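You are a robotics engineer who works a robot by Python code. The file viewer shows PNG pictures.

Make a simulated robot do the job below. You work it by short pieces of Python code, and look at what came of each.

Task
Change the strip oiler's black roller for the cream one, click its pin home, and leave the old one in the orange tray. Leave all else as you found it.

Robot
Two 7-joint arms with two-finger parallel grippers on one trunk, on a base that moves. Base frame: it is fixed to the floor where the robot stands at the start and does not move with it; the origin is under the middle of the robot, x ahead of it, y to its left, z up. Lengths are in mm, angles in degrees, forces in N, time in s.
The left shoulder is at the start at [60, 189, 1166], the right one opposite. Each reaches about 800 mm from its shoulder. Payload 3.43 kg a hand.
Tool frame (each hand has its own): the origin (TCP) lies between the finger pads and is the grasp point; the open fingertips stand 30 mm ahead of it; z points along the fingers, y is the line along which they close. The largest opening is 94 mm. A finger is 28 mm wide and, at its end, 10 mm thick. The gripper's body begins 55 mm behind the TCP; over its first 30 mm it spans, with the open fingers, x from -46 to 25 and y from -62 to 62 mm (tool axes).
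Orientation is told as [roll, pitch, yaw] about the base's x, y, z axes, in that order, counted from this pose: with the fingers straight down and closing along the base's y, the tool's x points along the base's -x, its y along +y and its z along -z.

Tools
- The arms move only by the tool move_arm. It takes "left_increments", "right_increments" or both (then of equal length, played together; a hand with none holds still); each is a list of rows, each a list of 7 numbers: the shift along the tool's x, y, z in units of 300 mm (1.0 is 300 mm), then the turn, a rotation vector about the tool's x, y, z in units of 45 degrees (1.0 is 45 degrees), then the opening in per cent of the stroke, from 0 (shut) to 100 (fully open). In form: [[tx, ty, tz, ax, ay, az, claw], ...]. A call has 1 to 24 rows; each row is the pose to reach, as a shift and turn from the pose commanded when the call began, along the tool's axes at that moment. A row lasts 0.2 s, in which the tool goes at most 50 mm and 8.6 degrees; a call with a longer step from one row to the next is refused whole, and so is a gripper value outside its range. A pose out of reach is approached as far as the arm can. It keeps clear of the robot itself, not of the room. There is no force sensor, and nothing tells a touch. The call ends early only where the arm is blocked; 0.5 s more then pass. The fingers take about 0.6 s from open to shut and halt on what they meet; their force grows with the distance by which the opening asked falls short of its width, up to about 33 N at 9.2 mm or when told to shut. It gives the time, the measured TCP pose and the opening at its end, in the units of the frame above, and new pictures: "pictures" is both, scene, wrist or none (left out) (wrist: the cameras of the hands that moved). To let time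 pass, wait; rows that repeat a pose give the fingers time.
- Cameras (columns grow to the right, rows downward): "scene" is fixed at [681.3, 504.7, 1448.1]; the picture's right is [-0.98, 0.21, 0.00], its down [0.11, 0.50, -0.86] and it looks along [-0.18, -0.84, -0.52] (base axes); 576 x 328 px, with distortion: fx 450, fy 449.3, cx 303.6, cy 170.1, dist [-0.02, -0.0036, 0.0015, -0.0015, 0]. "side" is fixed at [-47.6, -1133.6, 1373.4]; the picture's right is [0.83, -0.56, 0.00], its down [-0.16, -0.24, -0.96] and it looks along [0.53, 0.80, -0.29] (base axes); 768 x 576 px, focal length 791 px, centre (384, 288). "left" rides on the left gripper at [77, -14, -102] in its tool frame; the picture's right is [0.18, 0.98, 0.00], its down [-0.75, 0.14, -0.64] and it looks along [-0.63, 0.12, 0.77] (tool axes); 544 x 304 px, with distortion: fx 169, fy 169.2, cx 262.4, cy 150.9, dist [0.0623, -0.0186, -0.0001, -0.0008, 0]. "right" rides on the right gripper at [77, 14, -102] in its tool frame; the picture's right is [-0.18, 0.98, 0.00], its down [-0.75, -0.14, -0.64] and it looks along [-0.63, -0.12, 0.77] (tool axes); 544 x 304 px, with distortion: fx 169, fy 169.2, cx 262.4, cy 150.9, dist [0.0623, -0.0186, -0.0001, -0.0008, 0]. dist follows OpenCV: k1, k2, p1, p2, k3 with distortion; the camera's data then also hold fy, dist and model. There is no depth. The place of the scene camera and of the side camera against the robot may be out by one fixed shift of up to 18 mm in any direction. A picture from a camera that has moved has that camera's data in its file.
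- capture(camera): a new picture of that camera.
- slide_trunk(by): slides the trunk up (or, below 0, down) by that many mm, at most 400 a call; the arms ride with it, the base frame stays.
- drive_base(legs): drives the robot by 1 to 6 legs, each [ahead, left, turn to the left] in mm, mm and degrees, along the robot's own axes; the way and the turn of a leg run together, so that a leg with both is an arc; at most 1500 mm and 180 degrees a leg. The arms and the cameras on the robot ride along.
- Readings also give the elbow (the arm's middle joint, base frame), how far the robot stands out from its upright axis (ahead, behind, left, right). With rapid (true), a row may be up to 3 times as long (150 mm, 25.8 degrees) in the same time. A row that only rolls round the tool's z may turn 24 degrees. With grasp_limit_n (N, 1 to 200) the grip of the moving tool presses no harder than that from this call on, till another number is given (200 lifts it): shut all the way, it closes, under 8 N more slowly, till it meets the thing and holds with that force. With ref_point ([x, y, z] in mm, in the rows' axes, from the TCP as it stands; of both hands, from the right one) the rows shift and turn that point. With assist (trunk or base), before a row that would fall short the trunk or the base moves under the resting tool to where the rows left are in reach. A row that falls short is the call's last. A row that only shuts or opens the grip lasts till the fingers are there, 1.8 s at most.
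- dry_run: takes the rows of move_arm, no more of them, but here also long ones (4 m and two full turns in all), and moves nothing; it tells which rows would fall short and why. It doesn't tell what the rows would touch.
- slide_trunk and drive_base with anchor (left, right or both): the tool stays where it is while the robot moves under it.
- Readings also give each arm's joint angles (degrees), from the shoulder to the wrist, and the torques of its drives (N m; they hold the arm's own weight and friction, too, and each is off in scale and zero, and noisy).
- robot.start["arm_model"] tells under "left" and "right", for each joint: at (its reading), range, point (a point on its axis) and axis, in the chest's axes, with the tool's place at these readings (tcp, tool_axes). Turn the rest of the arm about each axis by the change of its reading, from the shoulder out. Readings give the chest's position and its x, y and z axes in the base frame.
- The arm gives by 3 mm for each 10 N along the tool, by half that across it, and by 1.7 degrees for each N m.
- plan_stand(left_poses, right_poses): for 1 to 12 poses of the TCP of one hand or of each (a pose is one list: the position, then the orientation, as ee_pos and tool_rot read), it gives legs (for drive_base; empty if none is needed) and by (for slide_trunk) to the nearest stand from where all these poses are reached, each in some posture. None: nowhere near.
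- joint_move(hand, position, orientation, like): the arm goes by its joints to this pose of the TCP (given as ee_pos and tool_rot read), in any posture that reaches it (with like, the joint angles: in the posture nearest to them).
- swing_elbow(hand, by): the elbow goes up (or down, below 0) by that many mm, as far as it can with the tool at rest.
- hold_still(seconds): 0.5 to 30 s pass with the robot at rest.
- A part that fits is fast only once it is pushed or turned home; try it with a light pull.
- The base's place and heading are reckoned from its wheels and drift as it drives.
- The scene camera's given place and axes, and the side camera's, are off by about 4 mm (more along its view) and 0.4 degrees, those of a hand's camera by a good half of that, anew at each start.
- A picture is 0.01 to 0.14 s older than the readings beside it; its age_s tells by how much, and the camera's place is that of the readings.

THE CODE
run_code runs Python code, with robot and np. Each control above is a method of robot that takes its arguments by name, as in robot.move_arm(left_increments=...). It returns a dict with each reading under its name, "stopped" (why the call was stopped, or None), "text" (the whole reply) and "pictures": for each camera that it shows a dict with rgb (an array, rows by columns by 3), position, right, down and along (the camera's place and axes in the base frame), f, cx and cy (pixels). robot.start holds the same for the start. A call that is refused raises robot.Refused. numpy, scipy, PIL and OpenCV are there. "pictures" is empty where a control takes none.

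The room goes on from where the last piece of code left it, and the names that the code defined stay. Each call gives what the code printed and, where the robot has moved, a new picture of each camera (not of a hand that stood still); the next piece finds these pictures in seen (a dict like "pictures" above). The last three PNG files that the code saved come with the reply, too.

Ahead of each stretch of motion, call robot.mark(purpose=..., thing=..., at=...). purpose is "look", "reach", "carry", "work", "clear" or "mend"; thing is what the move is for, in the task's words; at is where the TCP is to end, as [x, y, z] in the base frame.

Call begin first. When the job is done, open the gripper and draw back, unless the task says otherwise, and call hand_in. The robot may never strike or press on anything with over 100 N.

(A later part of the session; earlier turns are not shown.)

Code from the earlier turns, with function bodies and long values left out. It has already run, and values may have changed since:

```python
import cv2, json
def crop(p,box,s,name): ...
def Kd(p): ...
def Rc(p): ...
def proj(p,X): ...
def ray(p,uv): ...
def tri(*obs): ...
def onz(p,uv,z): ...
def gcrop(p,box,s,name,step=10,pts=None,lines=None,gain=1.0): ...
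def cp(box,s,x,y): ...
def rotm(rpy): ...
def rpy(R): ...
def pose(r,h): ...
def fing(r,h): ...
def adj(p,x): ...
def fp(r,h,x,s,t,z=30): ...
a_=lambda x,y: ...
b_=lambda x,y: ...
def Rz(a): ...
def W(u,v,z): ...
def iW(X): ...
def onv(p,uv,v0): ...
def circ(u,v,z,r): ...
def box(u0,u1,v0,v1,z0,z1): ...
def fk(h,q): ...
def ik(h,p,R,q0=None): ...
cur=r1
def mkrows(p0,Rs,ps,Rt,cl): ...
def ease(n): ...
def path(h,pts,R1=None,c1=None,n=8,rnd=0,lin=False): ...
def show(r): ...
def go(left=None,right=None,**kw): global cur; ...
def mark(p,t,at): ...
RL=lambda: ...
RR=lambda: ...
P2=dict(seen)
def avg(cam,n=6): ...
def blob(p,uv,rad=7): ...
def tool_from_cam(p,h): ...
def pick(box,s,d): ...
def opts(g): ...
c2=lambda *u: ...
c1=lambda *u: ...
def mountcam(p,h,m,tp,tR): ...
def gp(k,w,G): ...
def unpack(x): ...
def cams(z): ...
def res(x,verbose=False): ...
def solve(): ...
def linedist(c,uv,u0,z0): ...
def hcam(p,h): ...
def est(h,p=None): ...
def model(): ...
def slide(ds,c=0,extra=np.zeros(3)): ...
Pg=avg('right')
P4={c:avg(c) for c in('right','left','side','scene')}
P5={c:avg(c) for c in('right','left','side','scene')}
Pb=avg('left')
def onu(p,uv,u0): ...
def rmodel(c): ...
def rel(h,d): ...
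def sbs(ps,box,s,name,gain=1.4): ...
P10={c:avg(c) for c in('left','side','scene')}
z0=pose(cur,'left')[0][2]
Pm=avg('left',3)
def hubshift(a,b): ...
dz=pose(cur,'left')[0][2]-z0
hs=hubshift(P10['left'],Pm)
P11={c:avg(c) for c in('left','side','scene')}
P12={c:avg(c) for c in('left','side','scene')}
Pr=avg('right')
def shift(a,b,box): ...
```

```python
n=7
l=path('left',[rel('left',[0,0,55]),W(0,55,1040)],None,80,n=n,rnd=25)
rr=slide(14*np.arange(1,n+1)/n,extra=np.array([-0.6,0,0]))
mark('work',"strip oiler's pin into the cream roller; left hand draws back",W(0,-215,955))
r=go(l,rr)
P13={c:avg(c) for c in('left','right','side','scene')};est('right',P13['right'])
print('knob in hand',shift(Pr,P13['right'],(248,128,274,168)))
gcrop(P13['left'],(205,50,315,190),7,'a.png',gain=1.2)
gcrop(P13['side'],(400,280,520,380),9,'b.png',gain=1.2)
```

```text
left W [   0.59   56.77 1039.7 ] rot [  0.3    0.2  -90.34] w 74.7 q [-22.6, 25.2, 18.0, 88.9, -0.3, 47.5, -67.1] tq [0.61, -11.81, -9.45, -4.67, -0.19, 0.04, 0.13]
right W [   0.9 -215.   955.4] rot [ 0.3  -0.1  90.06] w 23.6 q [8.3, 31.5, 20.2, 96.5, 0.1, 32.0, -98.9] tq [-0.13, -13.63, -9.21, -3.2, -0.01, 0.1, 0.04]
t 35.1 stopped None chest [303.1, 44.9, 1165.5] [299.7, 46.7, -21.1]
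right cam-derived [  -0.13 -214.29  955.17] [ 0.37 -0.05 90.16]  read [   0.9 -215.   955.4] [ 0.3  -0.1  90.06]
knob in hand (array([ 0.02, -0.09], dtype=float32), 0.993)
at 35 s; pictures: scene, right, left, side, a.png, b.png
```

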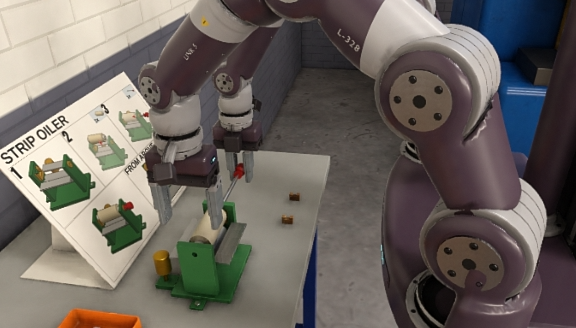

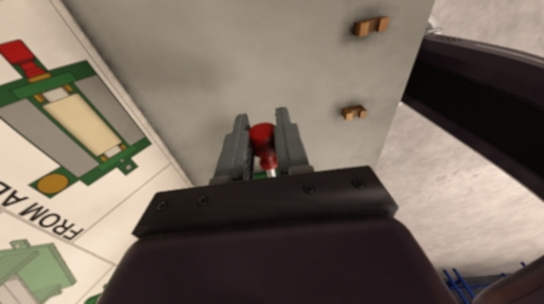

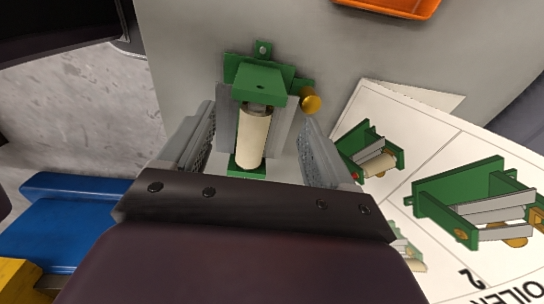

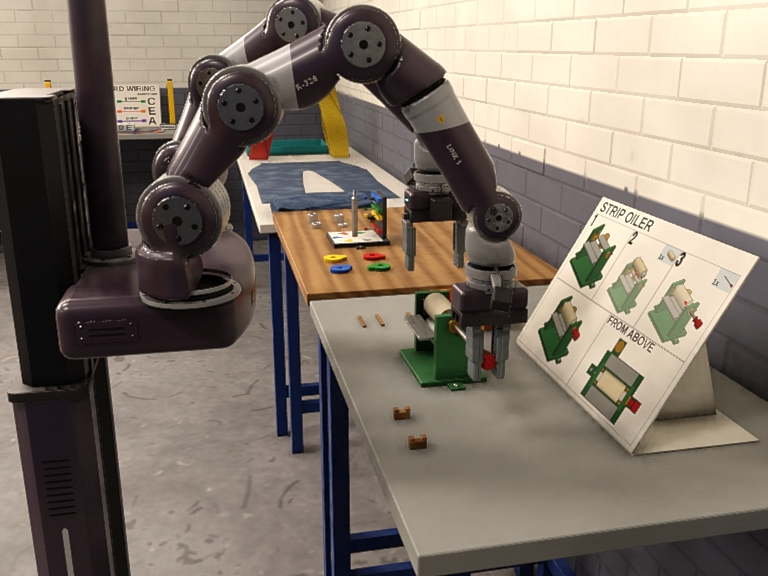

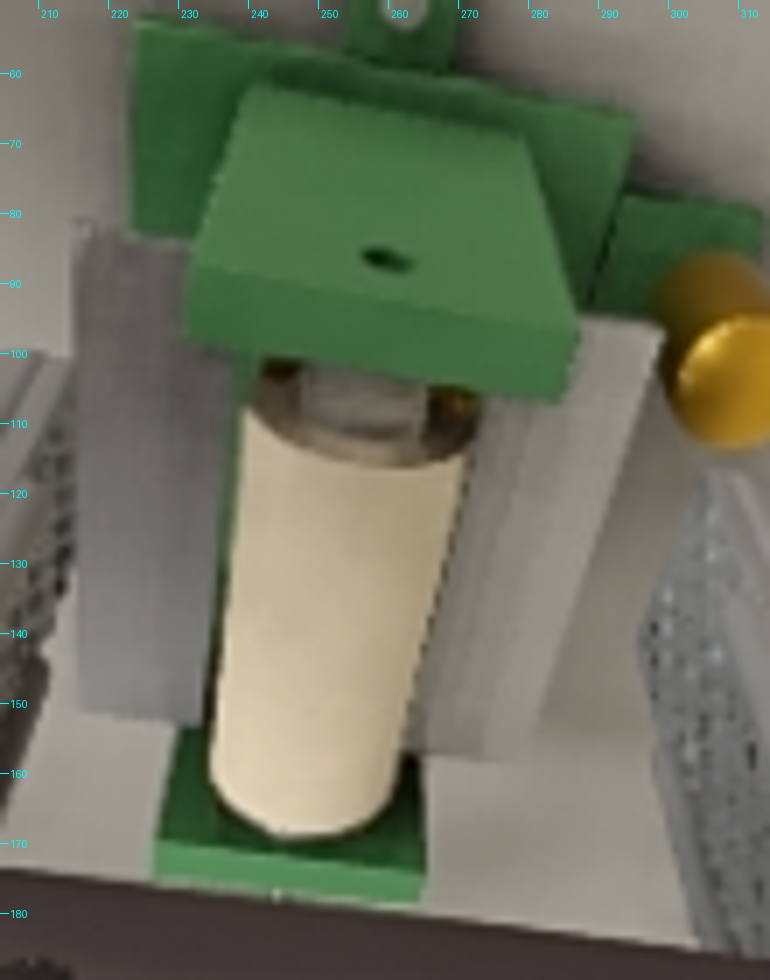

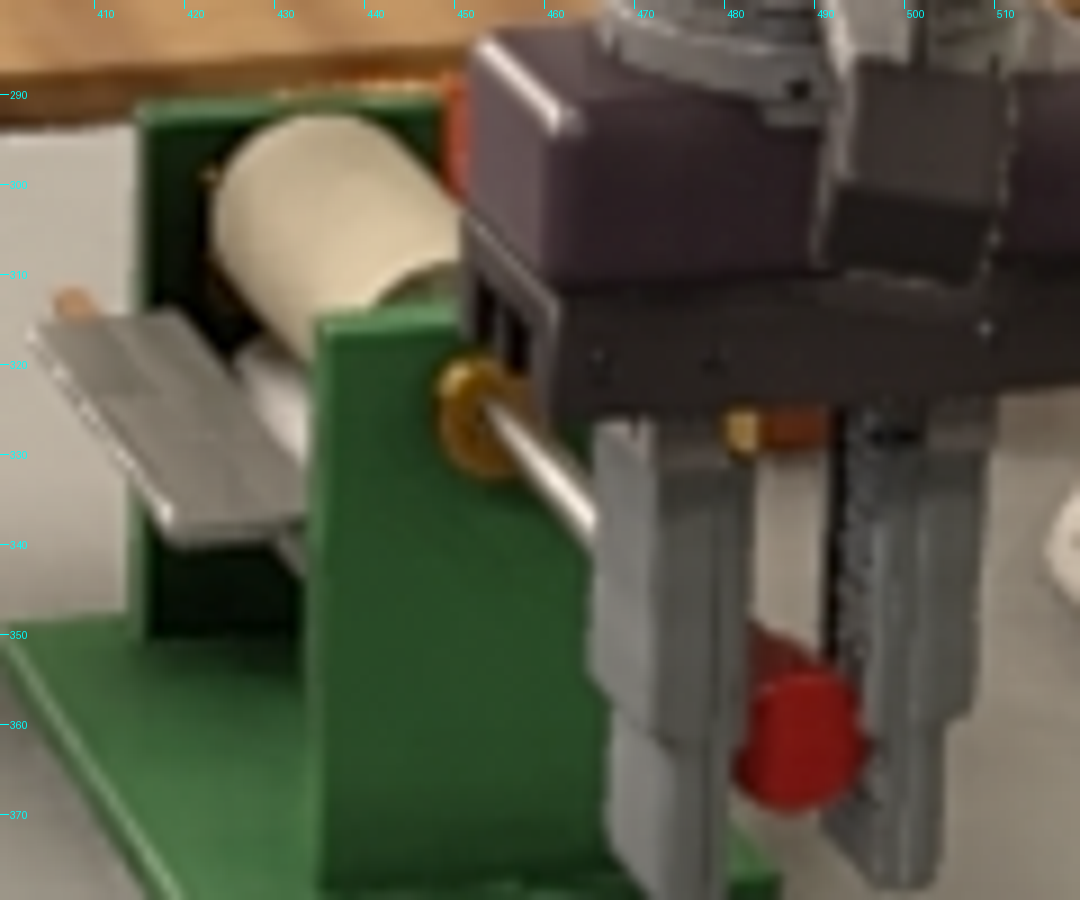

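```python
mark('work',"strip oiler's pin through the cream roller",W(0,-106,955))
r=go(right=slide([5,14,27,42,57,71,83,92,98,102,105,108,110]))
P14={c:avg(c) for c in('left','right','side','scene')};est('right',P14['right'])
print('knob in hand',shift(Pr,P14['right'],(248,128,274,168)))
sbs([Pg,P14['right']],(220,90,310,190),7,'a.png',gain=1.3)
gcrop(P14['left'],(205,50,315,190),7,'b.png',gain=1.2)
```

```text
left W [   0.1    55.52 1039.8 ] rot [  0.3    0.3  -90.34] w 74.7 q [-22.6, 25.3, 18.0, 88.9, -0.4, 47.5, -66.9] tq [0.76, -12.33, -9.4, -4.44, -0.15, -0.03, 0.1]
right W [  -0.08 -106.68  954.8 ] rot [ 0.3  -0.2  89.96] w 23.6 q [-7.5, 30.9, 20.7, 96.8, 0.2, 31.7, -83.0] tq [-3.39, -13.22, -8.97, -3.39, 0.76, 0.02, -0.07]
t 38.0 stopped None chest [301.3, 43.1, 1165.9] [299.7, 46.7, -21.1]
right cam-derived [  -1.22 -105.04  955.48] [ 0.28 -0.11 89.96]  read [  -0.08 -106.68  954.8 ] [ 0.3  -0.2  89.96]
knob in hand (array([-0.21, -0.2 ], dtype=float32), 0.524)
at 38 s; pictures: scene, right, side, a.png, b.png
```

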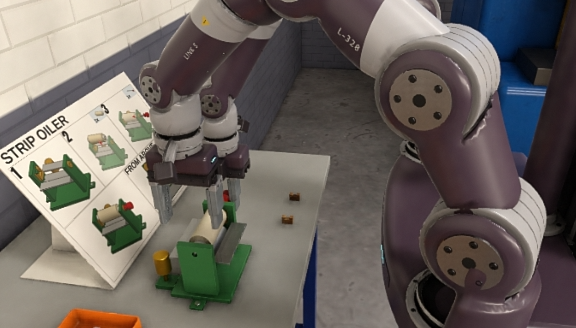

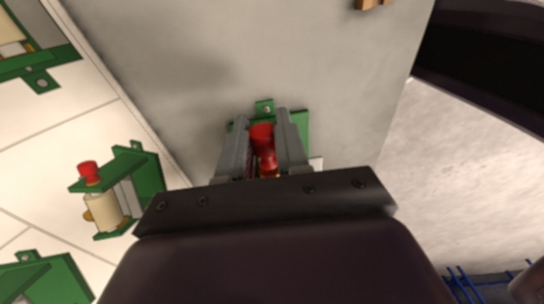

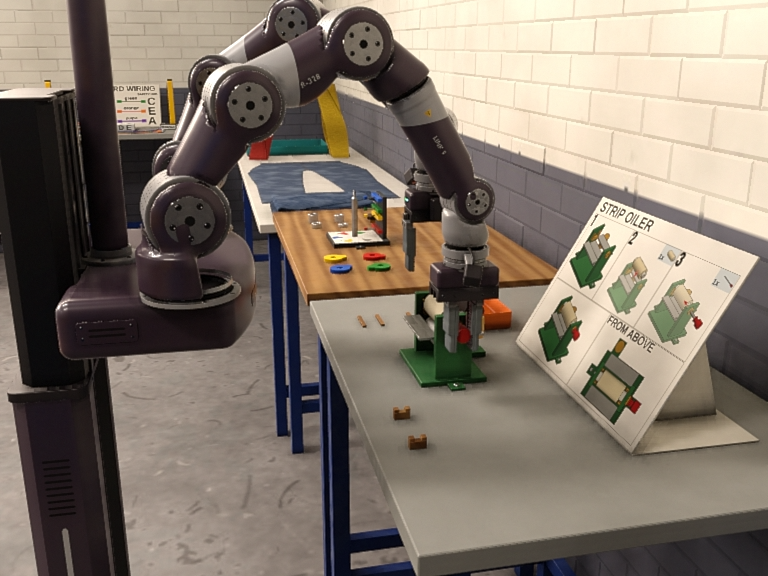

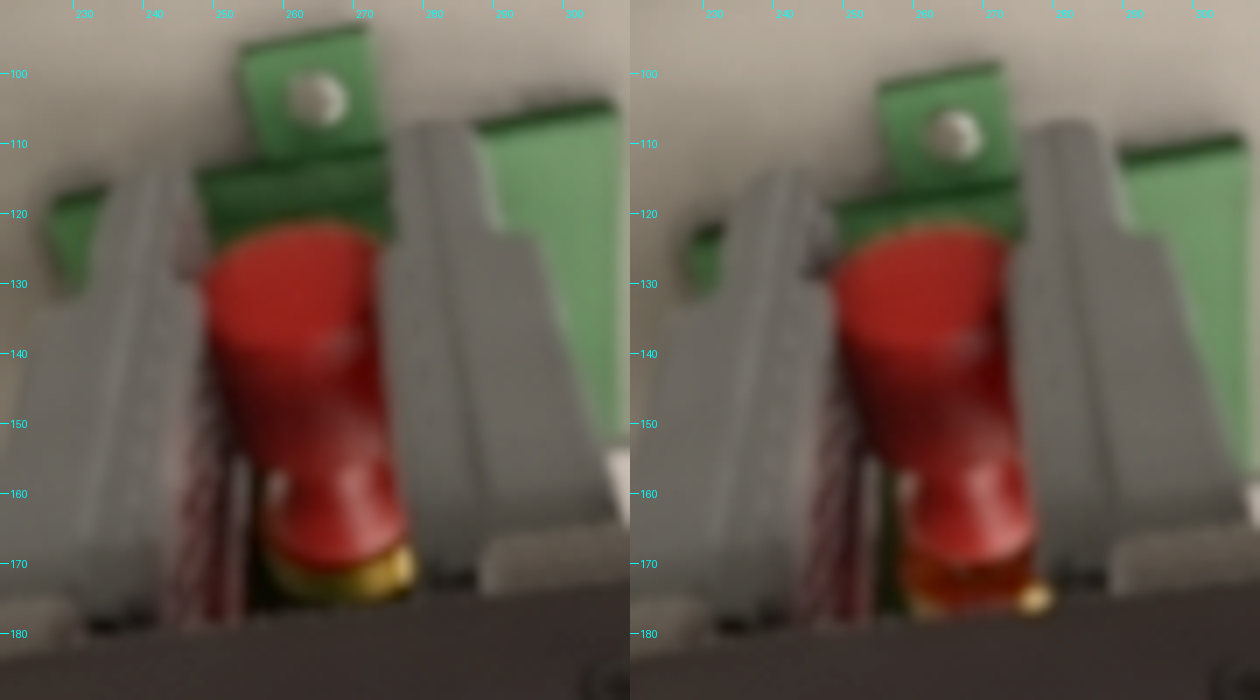

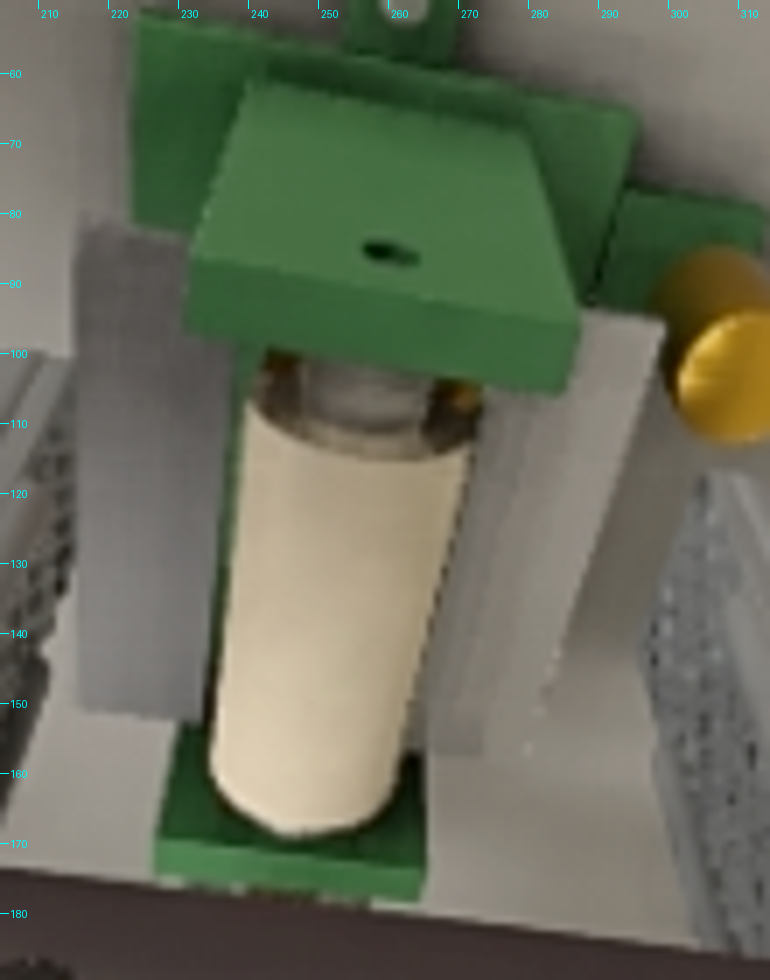

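```python
mark('work',"strip oiler's pin (click it home)",W(0,-97.5,955))
r=go(right=slide([2.5,5,7.5,10,12]))
P15={c:avg(c) for c in('left','right','side','scene')};est('right',P15['right'])
print('base in right cam vs first grip',shift(Pg,P15['right'],(250,88,277,112)))
sbs([Pg,P15['right']],(220,90,310,190),7,'a.png',gain=1.3)
sbs([P2['left'],P15['left']],(225,70,295,120),10,'b.png',gain=1.2)
```

```text
left W [   0.24   54.29 1039.9 ] rot [  0.3    0.3  -90.34] w 74.7 q [-22.6, 25.2, 18.0, 88.9, -0.4, 47.5, -67.1] tq [1.01, -12.31, -9.08, -4.19, -0.04, -0.11, 0.04]
right W [  0.1  -99.23 954.5 ] rot [ 0.3  -0.2  89.96] w 23.6 q [-8.8, 31.1, 20.6, 96.4, 0.0, 32.0, -81.5] tq [-8.9, -13.68, -9.23, -3.41, 2.16, -0.3, -0.02]
t 39.3 stopped None chest [301.8, 41.5, 1165.1] [299.6, 46.5, -21.2]
right cam-derived [ -0.8  -98.67 954.58] [ 0.32 -0.04 90.09]  read [  0.1  -99.23 954.5 ] [ 0.3  -0.2  89.96]
base in right cam vs first grip (array([-0.22,  0.13], dtype=float32), 0.986)
at 39 s; pictures: scene, right, side, a.png, b.png
```

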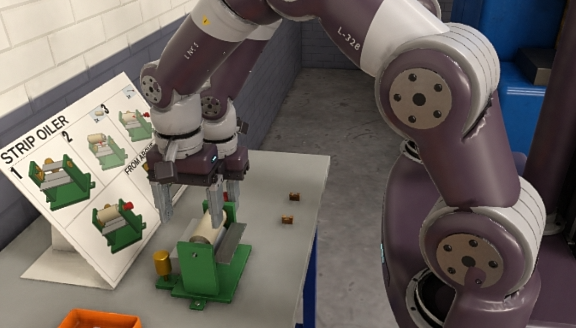

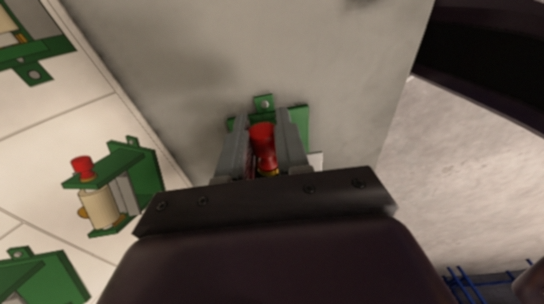

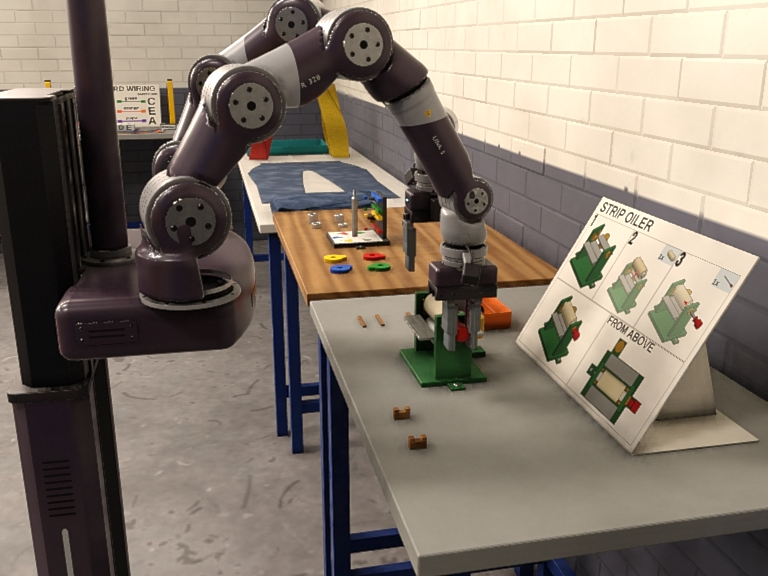

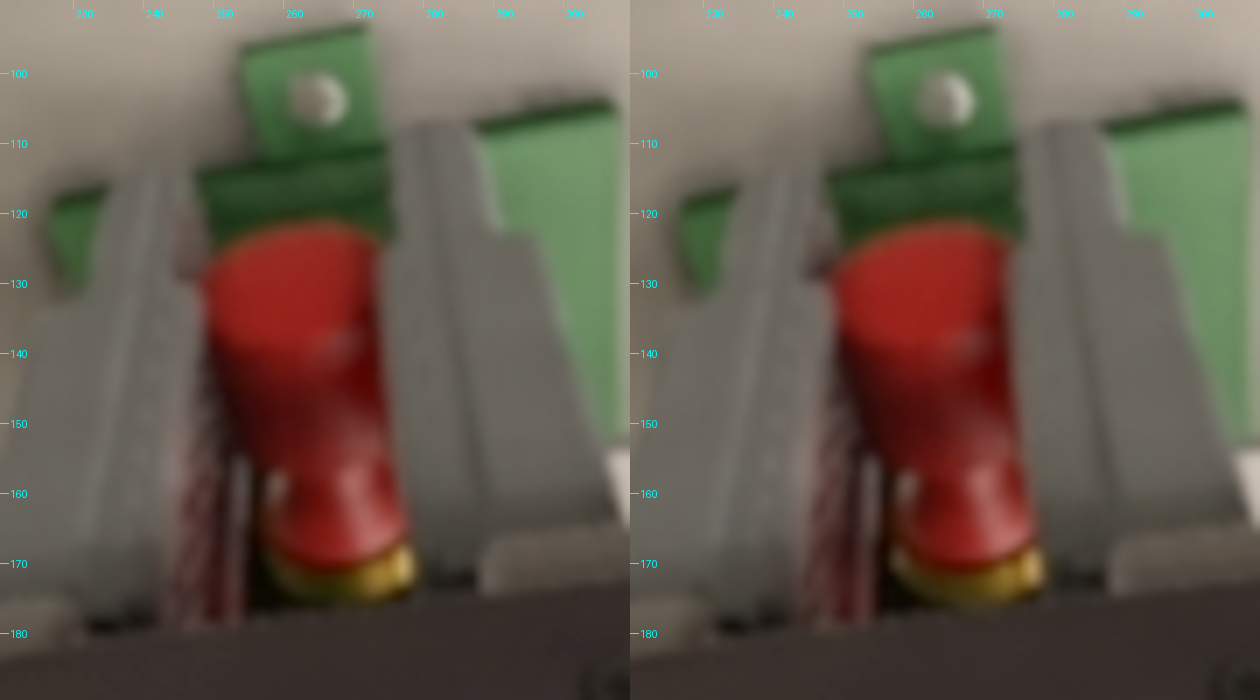

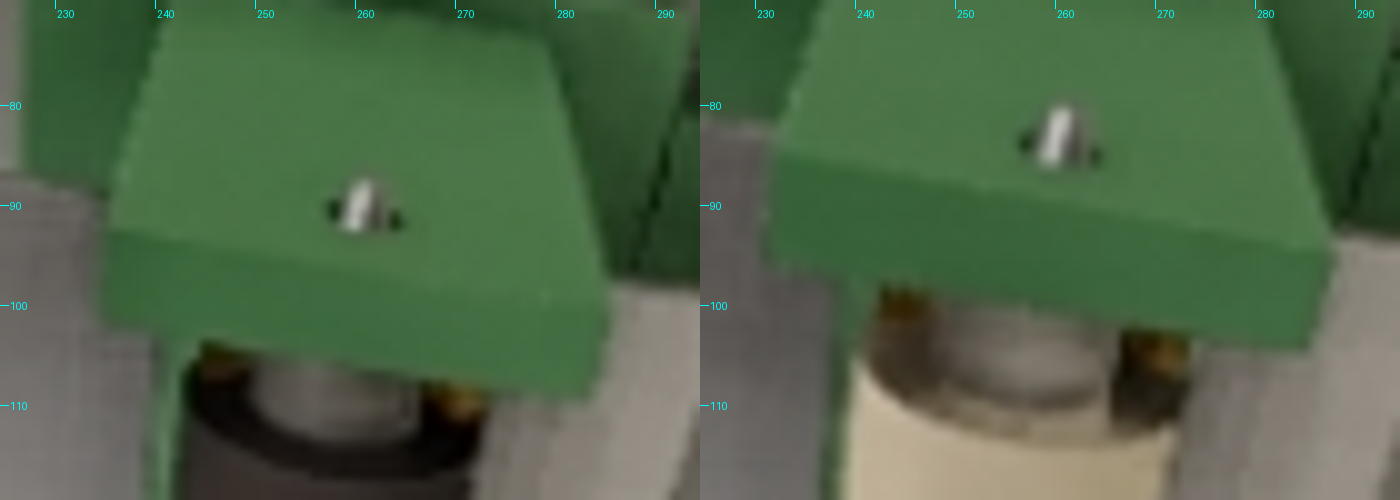

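```python
mark('work',"strip oiler's pin (press home, then a light pull to check)",W(0,-98,955))
r=go(right=slide([1,2]))
Pa=avg('right',4);print('press: base shift px',shift(Pg,Pa,(250,88,277,112)),'collar',shift(Pg,Pa,(255,158,280,177)))
r=go(right=slide([-3,-6,-8,-9.2]))
P16={c:avg(c) for c in('left','right')};print('pull: base shift px',shift(Pg,P16['right'],(250,88,277,112)),'collar',shift(Pg,P16['right'],(255,158,280,177)))
sbs([Pa,P16['right']],(220,90,310,190),7,'a.png',gain=1.3)
sbs([P15['left'],P16['left']],(225,70,295,120),10,'b.png',gain=1.2)
```

```text
left W [  -0.09   53.74 1040.  ] rot [  0.3    0.3  -90.34] w 74.7 q [-22.4, 25.2, 18.1, 89.0, -0.3, 47.4, -67.2] tq [1.35, -11.89, -9.33, -4.49, -0.11, -0.04, 0.07]
right W [  0.1  -99.23 954.5 ] rot [ 0.3  -0.2  89.96] w 23.5 q [-9.0, 31.2, 20.6, 96.3, -0.1, 32.2, -81.2] tq [-9.8, -13.3, -10.31, -4.82, 2.26, -0.72, 0.23]
t 40.0 stopped None chest [300.7, 38.7, 1165.1] [299.6, 46.5, -21.1]
press: base shift px (array([-0.27,  0.14], dtype=float32), 0.975) collar (array([-0.12,  0.08], dtype=float32), 0.983)
left W [   1.86   56.51 1038.2 ] rot [  0.3    0.2  -90.24] w 74.7 q [-22.7, 25.3, 18.0, 88.8, -0.4, 47.6, -66.9] tq [0.49, -11.69, -9.48, -4.69, -0.18, 0.02, 0.12]
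right W [  0.1  -99.23 954.6 ] rot [ 0.3  -0.2  90.06] w 23.5 q [-8.2, 31.0, 20.7, 96.5, 0.4, 31.9, -82.5] tq [0.97, -13.92, -8.83, -2.84, -0.15, 0.04, -0.11]
t 40.9 stopped None chest [303.4, 43.2, 1165.6] [299.7, 46.9, -21.1]
pull: base shift px (array([-0.17,  0.06], dtype=float32), 0.989) collar (array([-0.18,  0.12], dtype=float32), 0.97)
at 41 s; pictures: scene, side, a.png, b.png
```

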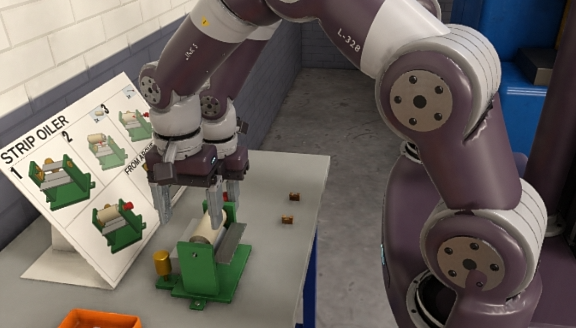

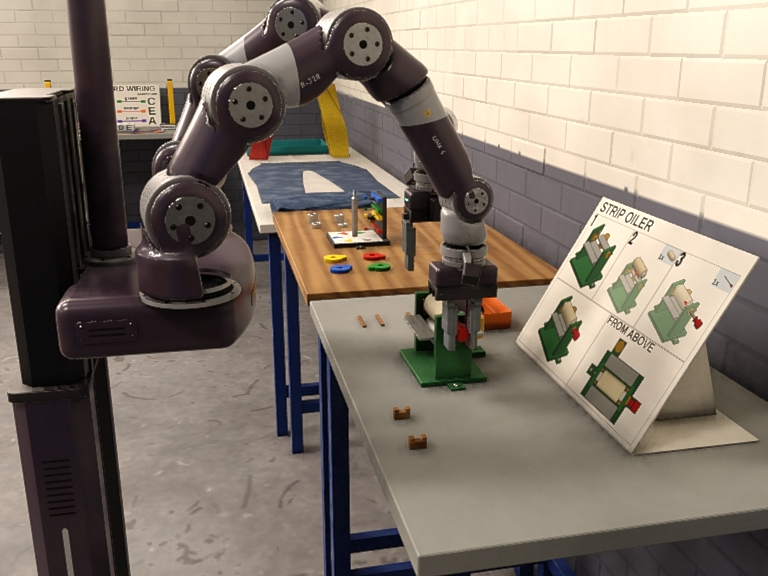

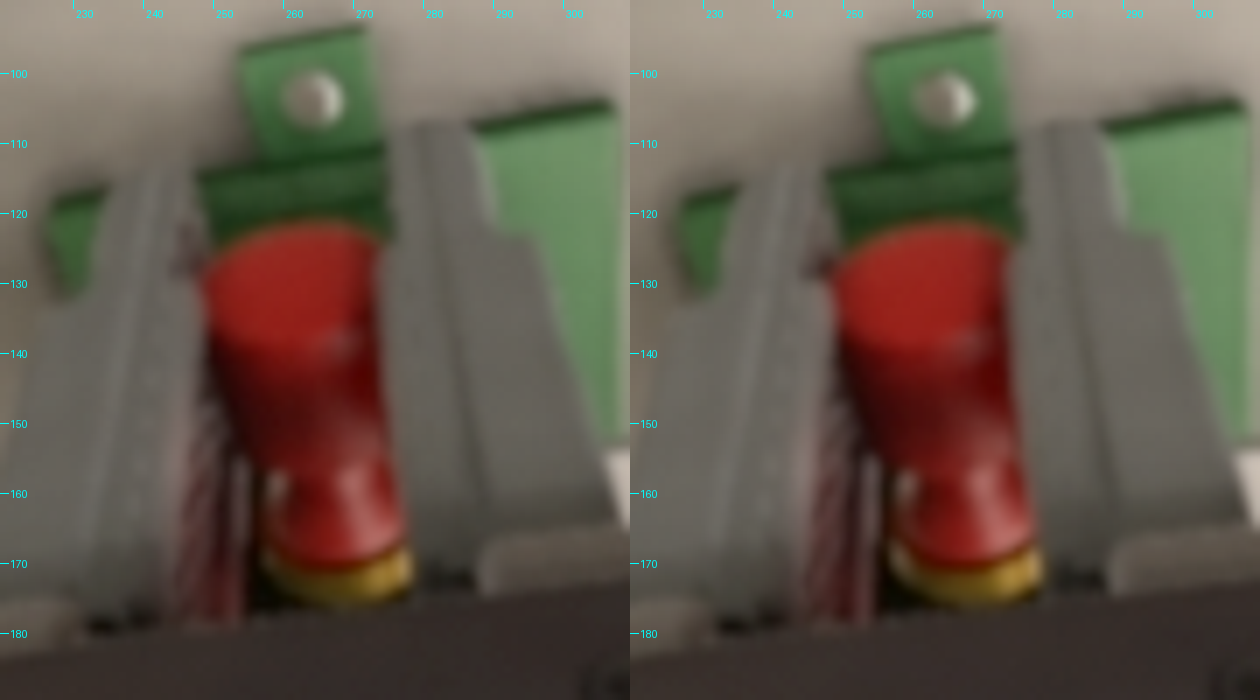

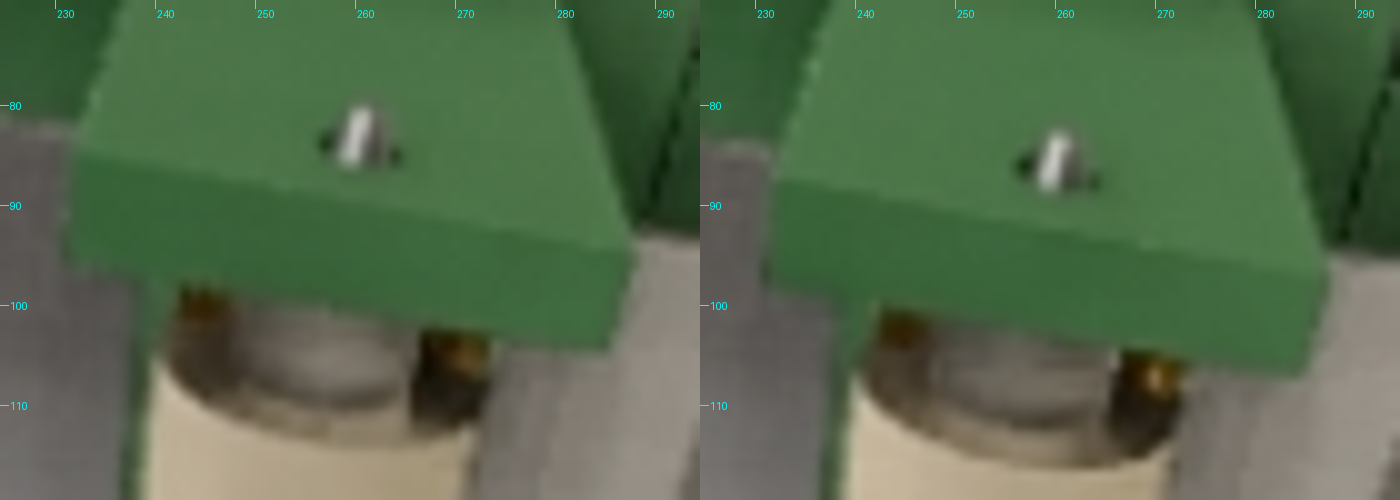

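```python
r=go(right=slide([-1.5,-3]))
P17={c:avg(c) for c in('left','right')};print('pull: base shift px',shift(Pg,P17['right'],(250,88,277,112)),'collar',shift(Pg,P17['right'],(255,158,280,177)))
sbs([Pa,P17['right']],(220,90,310,190),7,'a.png',gain=1.3)
sbs([P15['left'],P17['left']],(225,70,295,120),10,'b.png',gain=1.2)
```

```text
left W [   1.2    57.97 1039.9 ] rot [  0.3    0.1  -90.14] w 74.7 q [-22.7, 25.3, 18.0, 88.9, -0.4, 47.5, -66.9] tq [0.85, -12.07, -9.37, -4.51, -0.11, -0.05, 0.09]
right W [  0.32 -99.26 954.7 ] rot [ 0.3  -0.2  90.06] w 23.5 q [-8.1, 31.0, 20.8, 96.5, 0.4, 31.8, -82.8] tq [2.23, -13.45, -8.99, -2.9, -0.61, 0.17, 0.01]
t 41.5 stopped None chest [303.3, 44.7, 1165.2] [299.7, 46.8, -21.1]
pull: base shift px (array([-0.11,  0.11], dtype=float32), 0.996) collar (array([-0.08,  0.25], dtype=float32), 0.99)
at 42 s; pictures: scene, side, a.png, b.png
```

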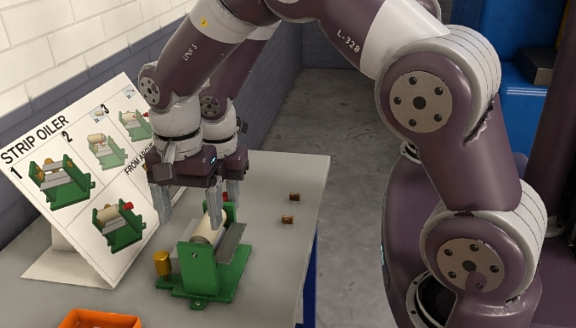

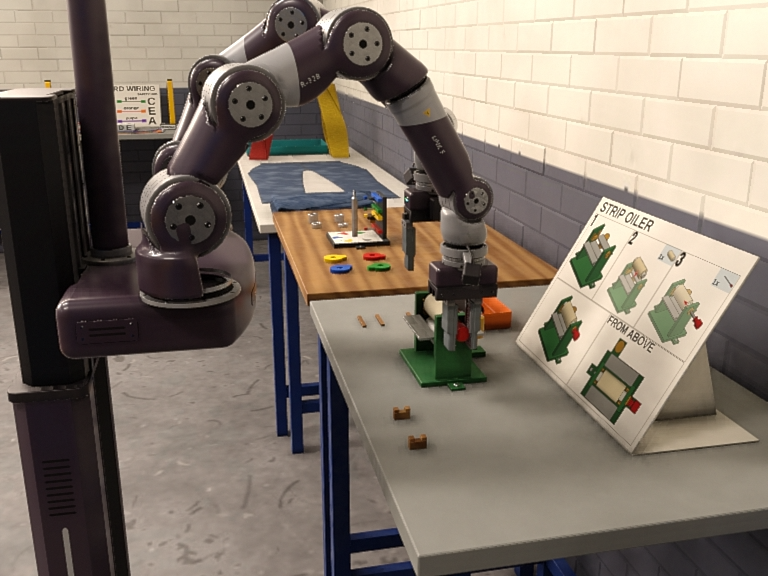

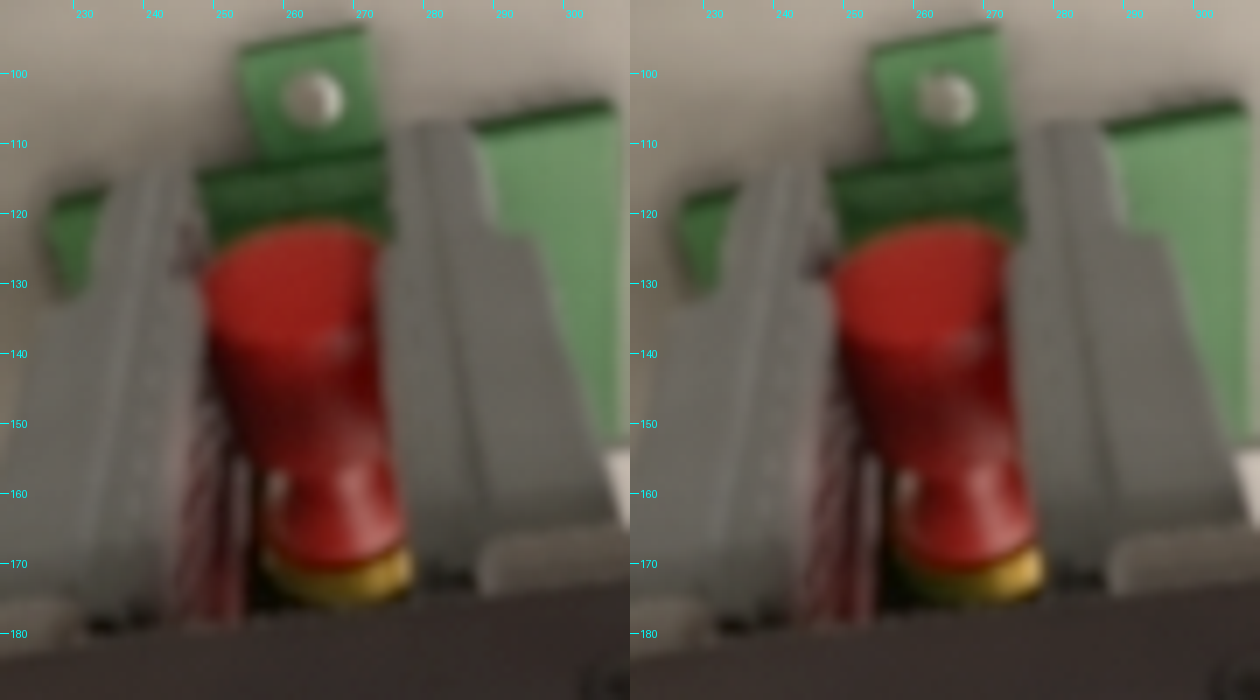

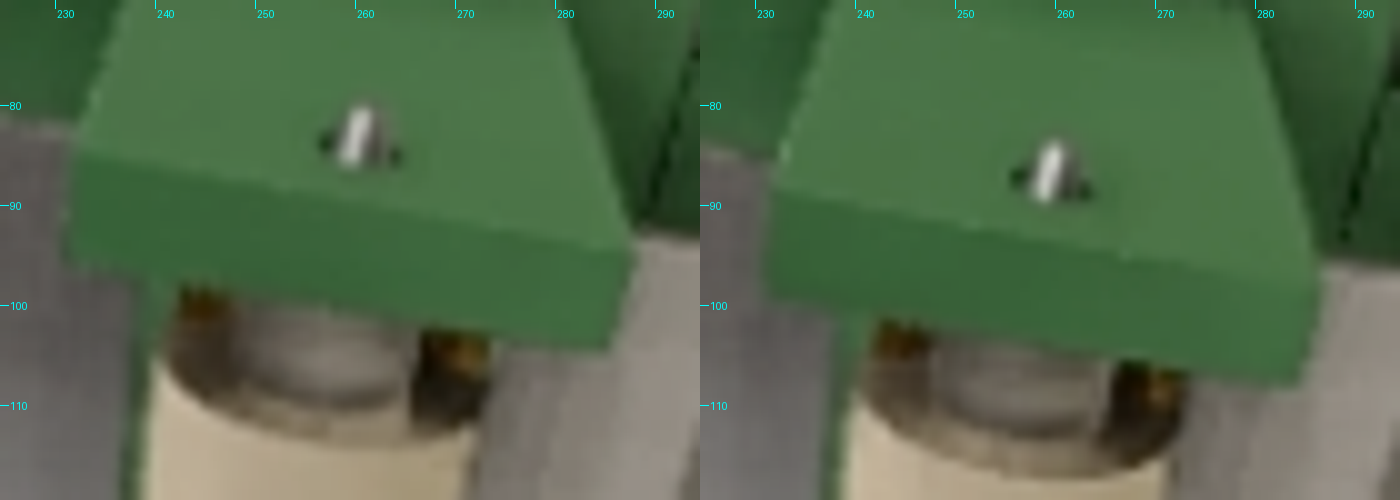

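```python
r=go(right=slide([-1.8,-3.5]))
P18={c:avg(c) for c in('left','right')};print('pull: base shift px',shift(Pg,P18['right'],(250,88,277,112)),'collar',shift(Pg,P18['right'],(255,158,280,177)))
sbs([Pa,P18['right']],(220,90,310,190),7,'a.png',gain=1.3)
sbs([P15['left'],P18['left']],(225,70,295,120),10,'b.png',gain=1.2)
```

```text
left W [   1.31   57.69 1039.9 ] rot [  0.3    0.1  -90.24] w 74.7 q [-22.7, 25.3, 18.0, 88.9, -0.4, 47.5, -66.9] tq [0.9, -12.18, -9.44, -4.49, -0.12, -0.03, 0.14]
right W [   0.94 -102.02  955.  ] rot [ 0.3  -0.1  89.96] w 23.5 q [-7.5, 30.9, 20.8, 96.7, 0.4, 31.7, -83.2] tq [3.56, -14.08, -8.52, -2.14, -0.9, 0.34, -0.06]
t 42.4 stopped None chest [303.3, 44.6, 1165.3] [299.7, 46.7, -21.1]
pull: base shift px (array([0.47, 3.14], dtype=float32), 0.899) collar (array([0.2, 1.5], dtype=float32), 0.799)
at 42 s; pictures: scene, right, side, a.png, b.png
```

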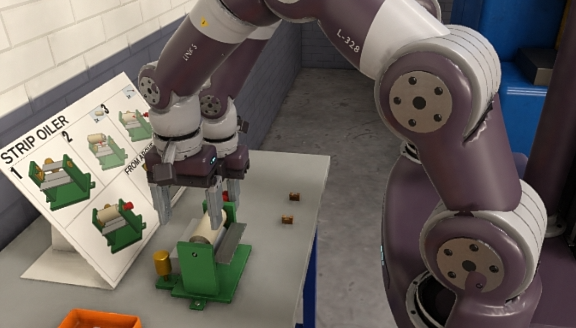

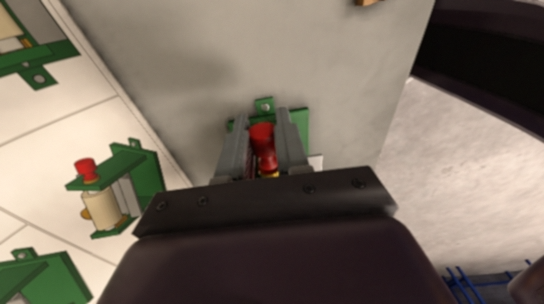

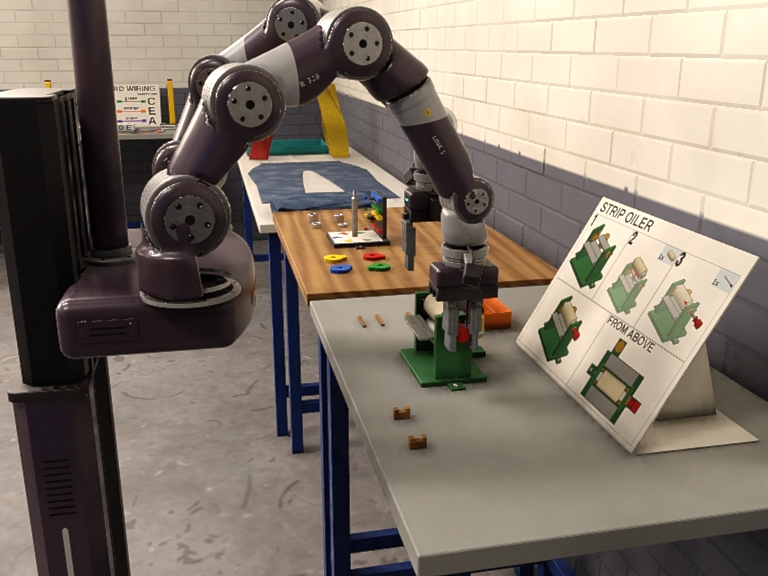

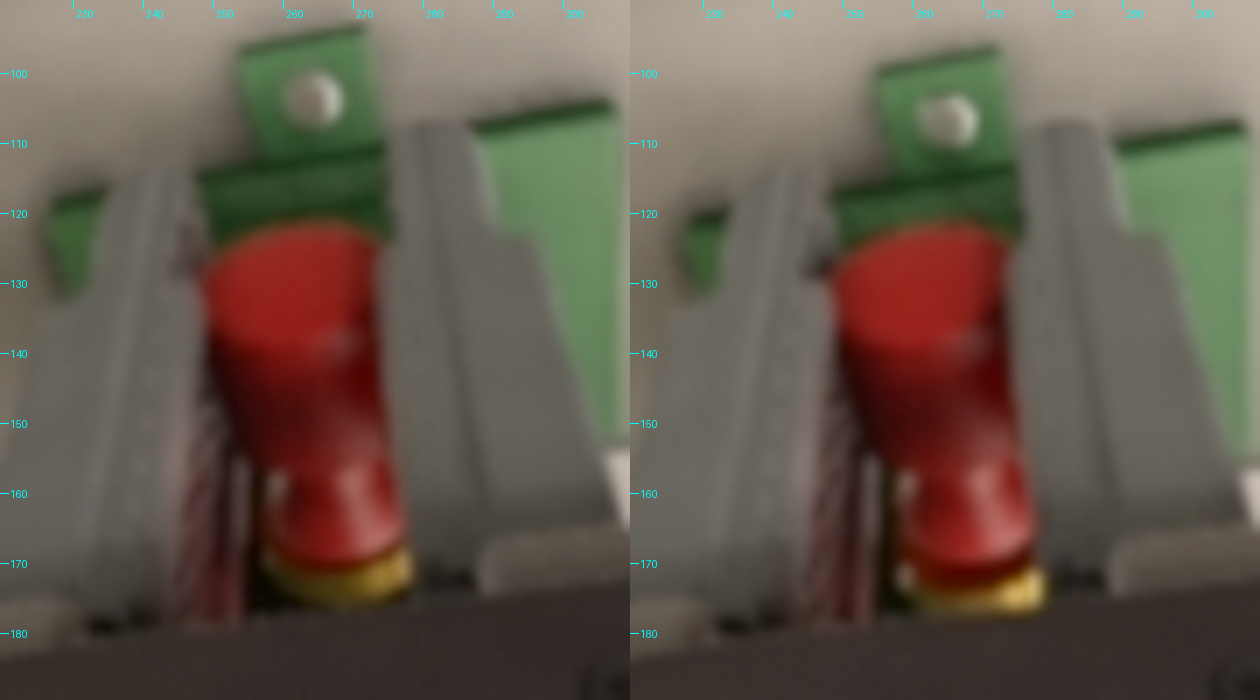

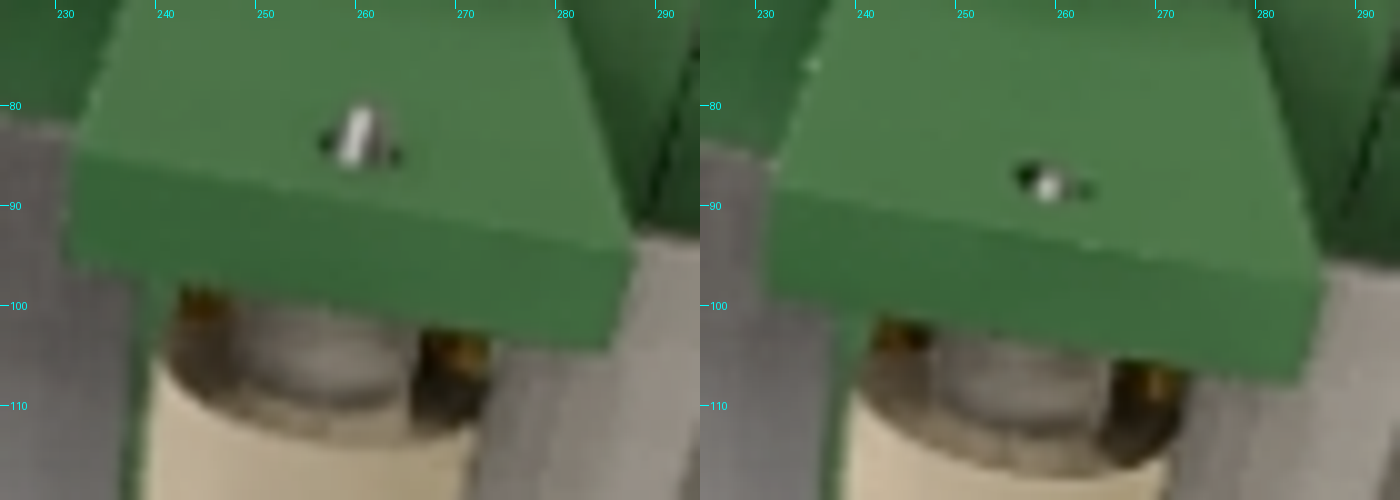

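```python
def F(r): t=r['right_joint torques'];return round(-t[0]/0.39,1),round(t[4]/0.108,1)
mark('mend',"strip oiler's pin (draw it clear of the catch)",W(0,-148,955))
r=go(right=slide(-44*ease(6)));print('push force',F(r))
P19={c:avg(c,3) for c in('left','right')}
gcrop(P19['left'],(205,50,315,190),6,'a.png',gain=1.2)
```

```text
left W [   1.47   57.54 1040.1 ] rot [  0.3    0.1  -90.24] w 74.7 q [-22.6, 25.4, 18.0, 88.8, -0.4, 47.6, -66.9] tq [1.01, -11.81, -9.28, -4.59, -0.1, 0.0, 0.11]
right W [   0.1  -147.97  954.4 ] rot [ 0.4  -0.3  90.26] w 23.5 q [-1.1, 30.7, 21.1, 96.9, 0.7, 31.6, -90.2] tq [3.23, -13.33, -9.27, -3.49, -0.84, -0.23, 0.11]
t 44.0 stopped None chest [303.0, 44.6, 1165.3] [299.7, 46.7, -21.1]
push force (-8.3, -7.8)
at 44 s; pictures: scene, right, side, a.png
```

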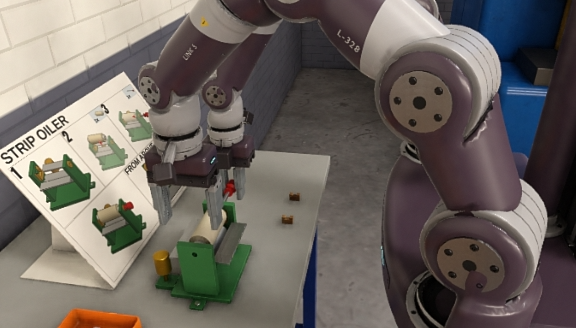

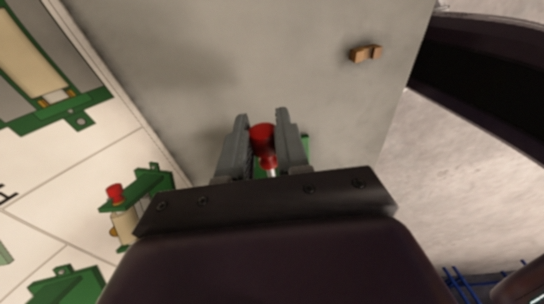

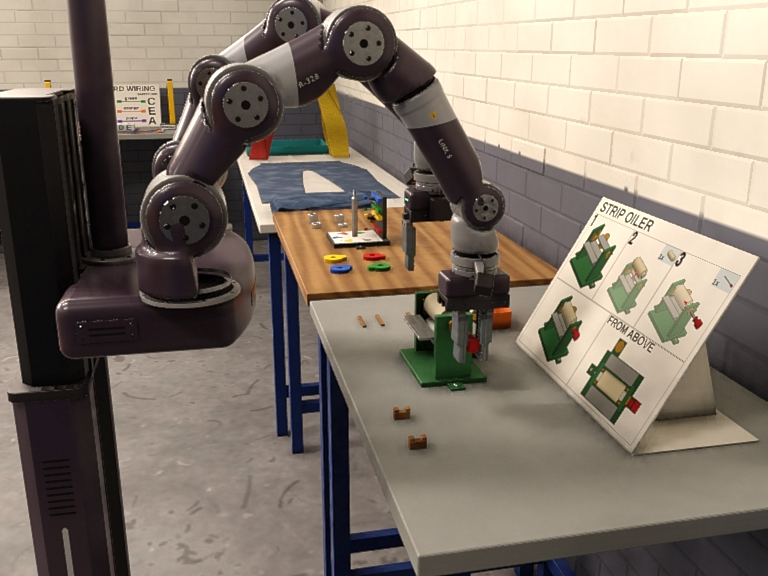

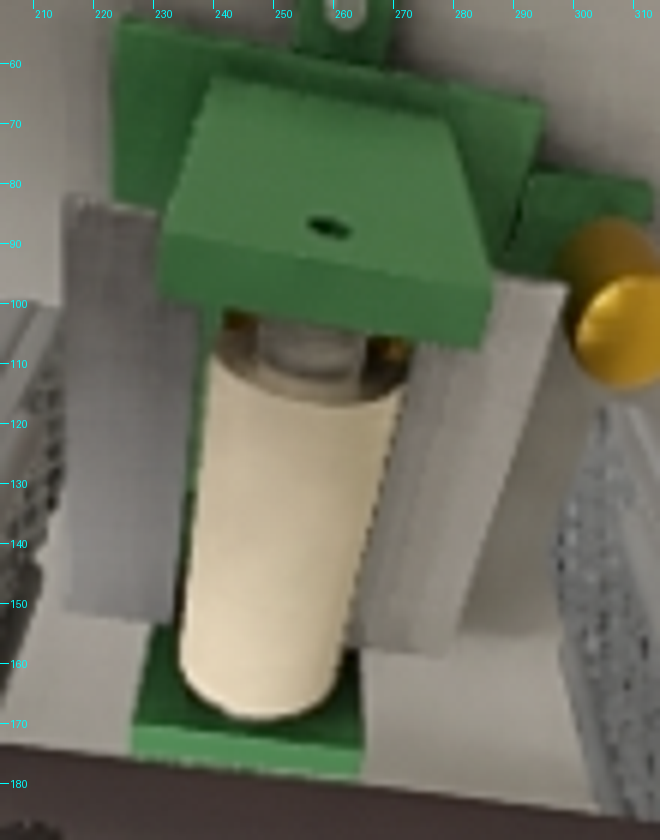

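```python
mark('mend',"strip oiler's pin (draw it clear of the catch)",W(0,-229,955))
r=go(right=slide(-78*ease(8)));print('push force',F(r))
P20={c:avg(c,3) for c in('left','right','side')};est('right',P20['right'])
print('vs before',shift(Pr,P20['right'],(335,25,400,65)))
gcrop(P20['left'],(205,50,315,190),6,'a.png',gain=1.2)
gcrop(P20['side'],(400,280,520,380),8,'b.png',gain=1.2)
```

```text
left W [  -0.58   55.9  1039.6 ] rot [  0.3    0.2  -90.24] w 74.7 q [-22.6, 25.3, 18.0, 88.8, -0.4, 47.6, -66.9] tq [0.71, -12.04, -9.39, -4.35, -0.14, -0.04, 0.11]
right W [  -0.82 -228.58  953.7 ] rot [ 0.2  -0.2  90.06] w 23.5 q [10.1, 31.3, 21.0, 95.6, 0.2, 32.3, -100.8] tq [0.32, -14.39, -8.91, -3.05, 0.03, -0.02, -0.02]
t 46.0 stopped None chest [302.9, 43.3, 1166.3] [299.7, 46.7, -21.1]
push force (-0.8, 0.3)
right cam-derived [  -0.66 -227.47  954.23] [ 0.31 -0.15 90.18]  read [  -0.82 -228.58  953.7 ] [ 0.2  -0.2  90.06]
vs before (array([-1.1 , -1.36], dtype=float32), 0.951)
at 46 s; pictures: scene, right, side, a.png, b.png
```

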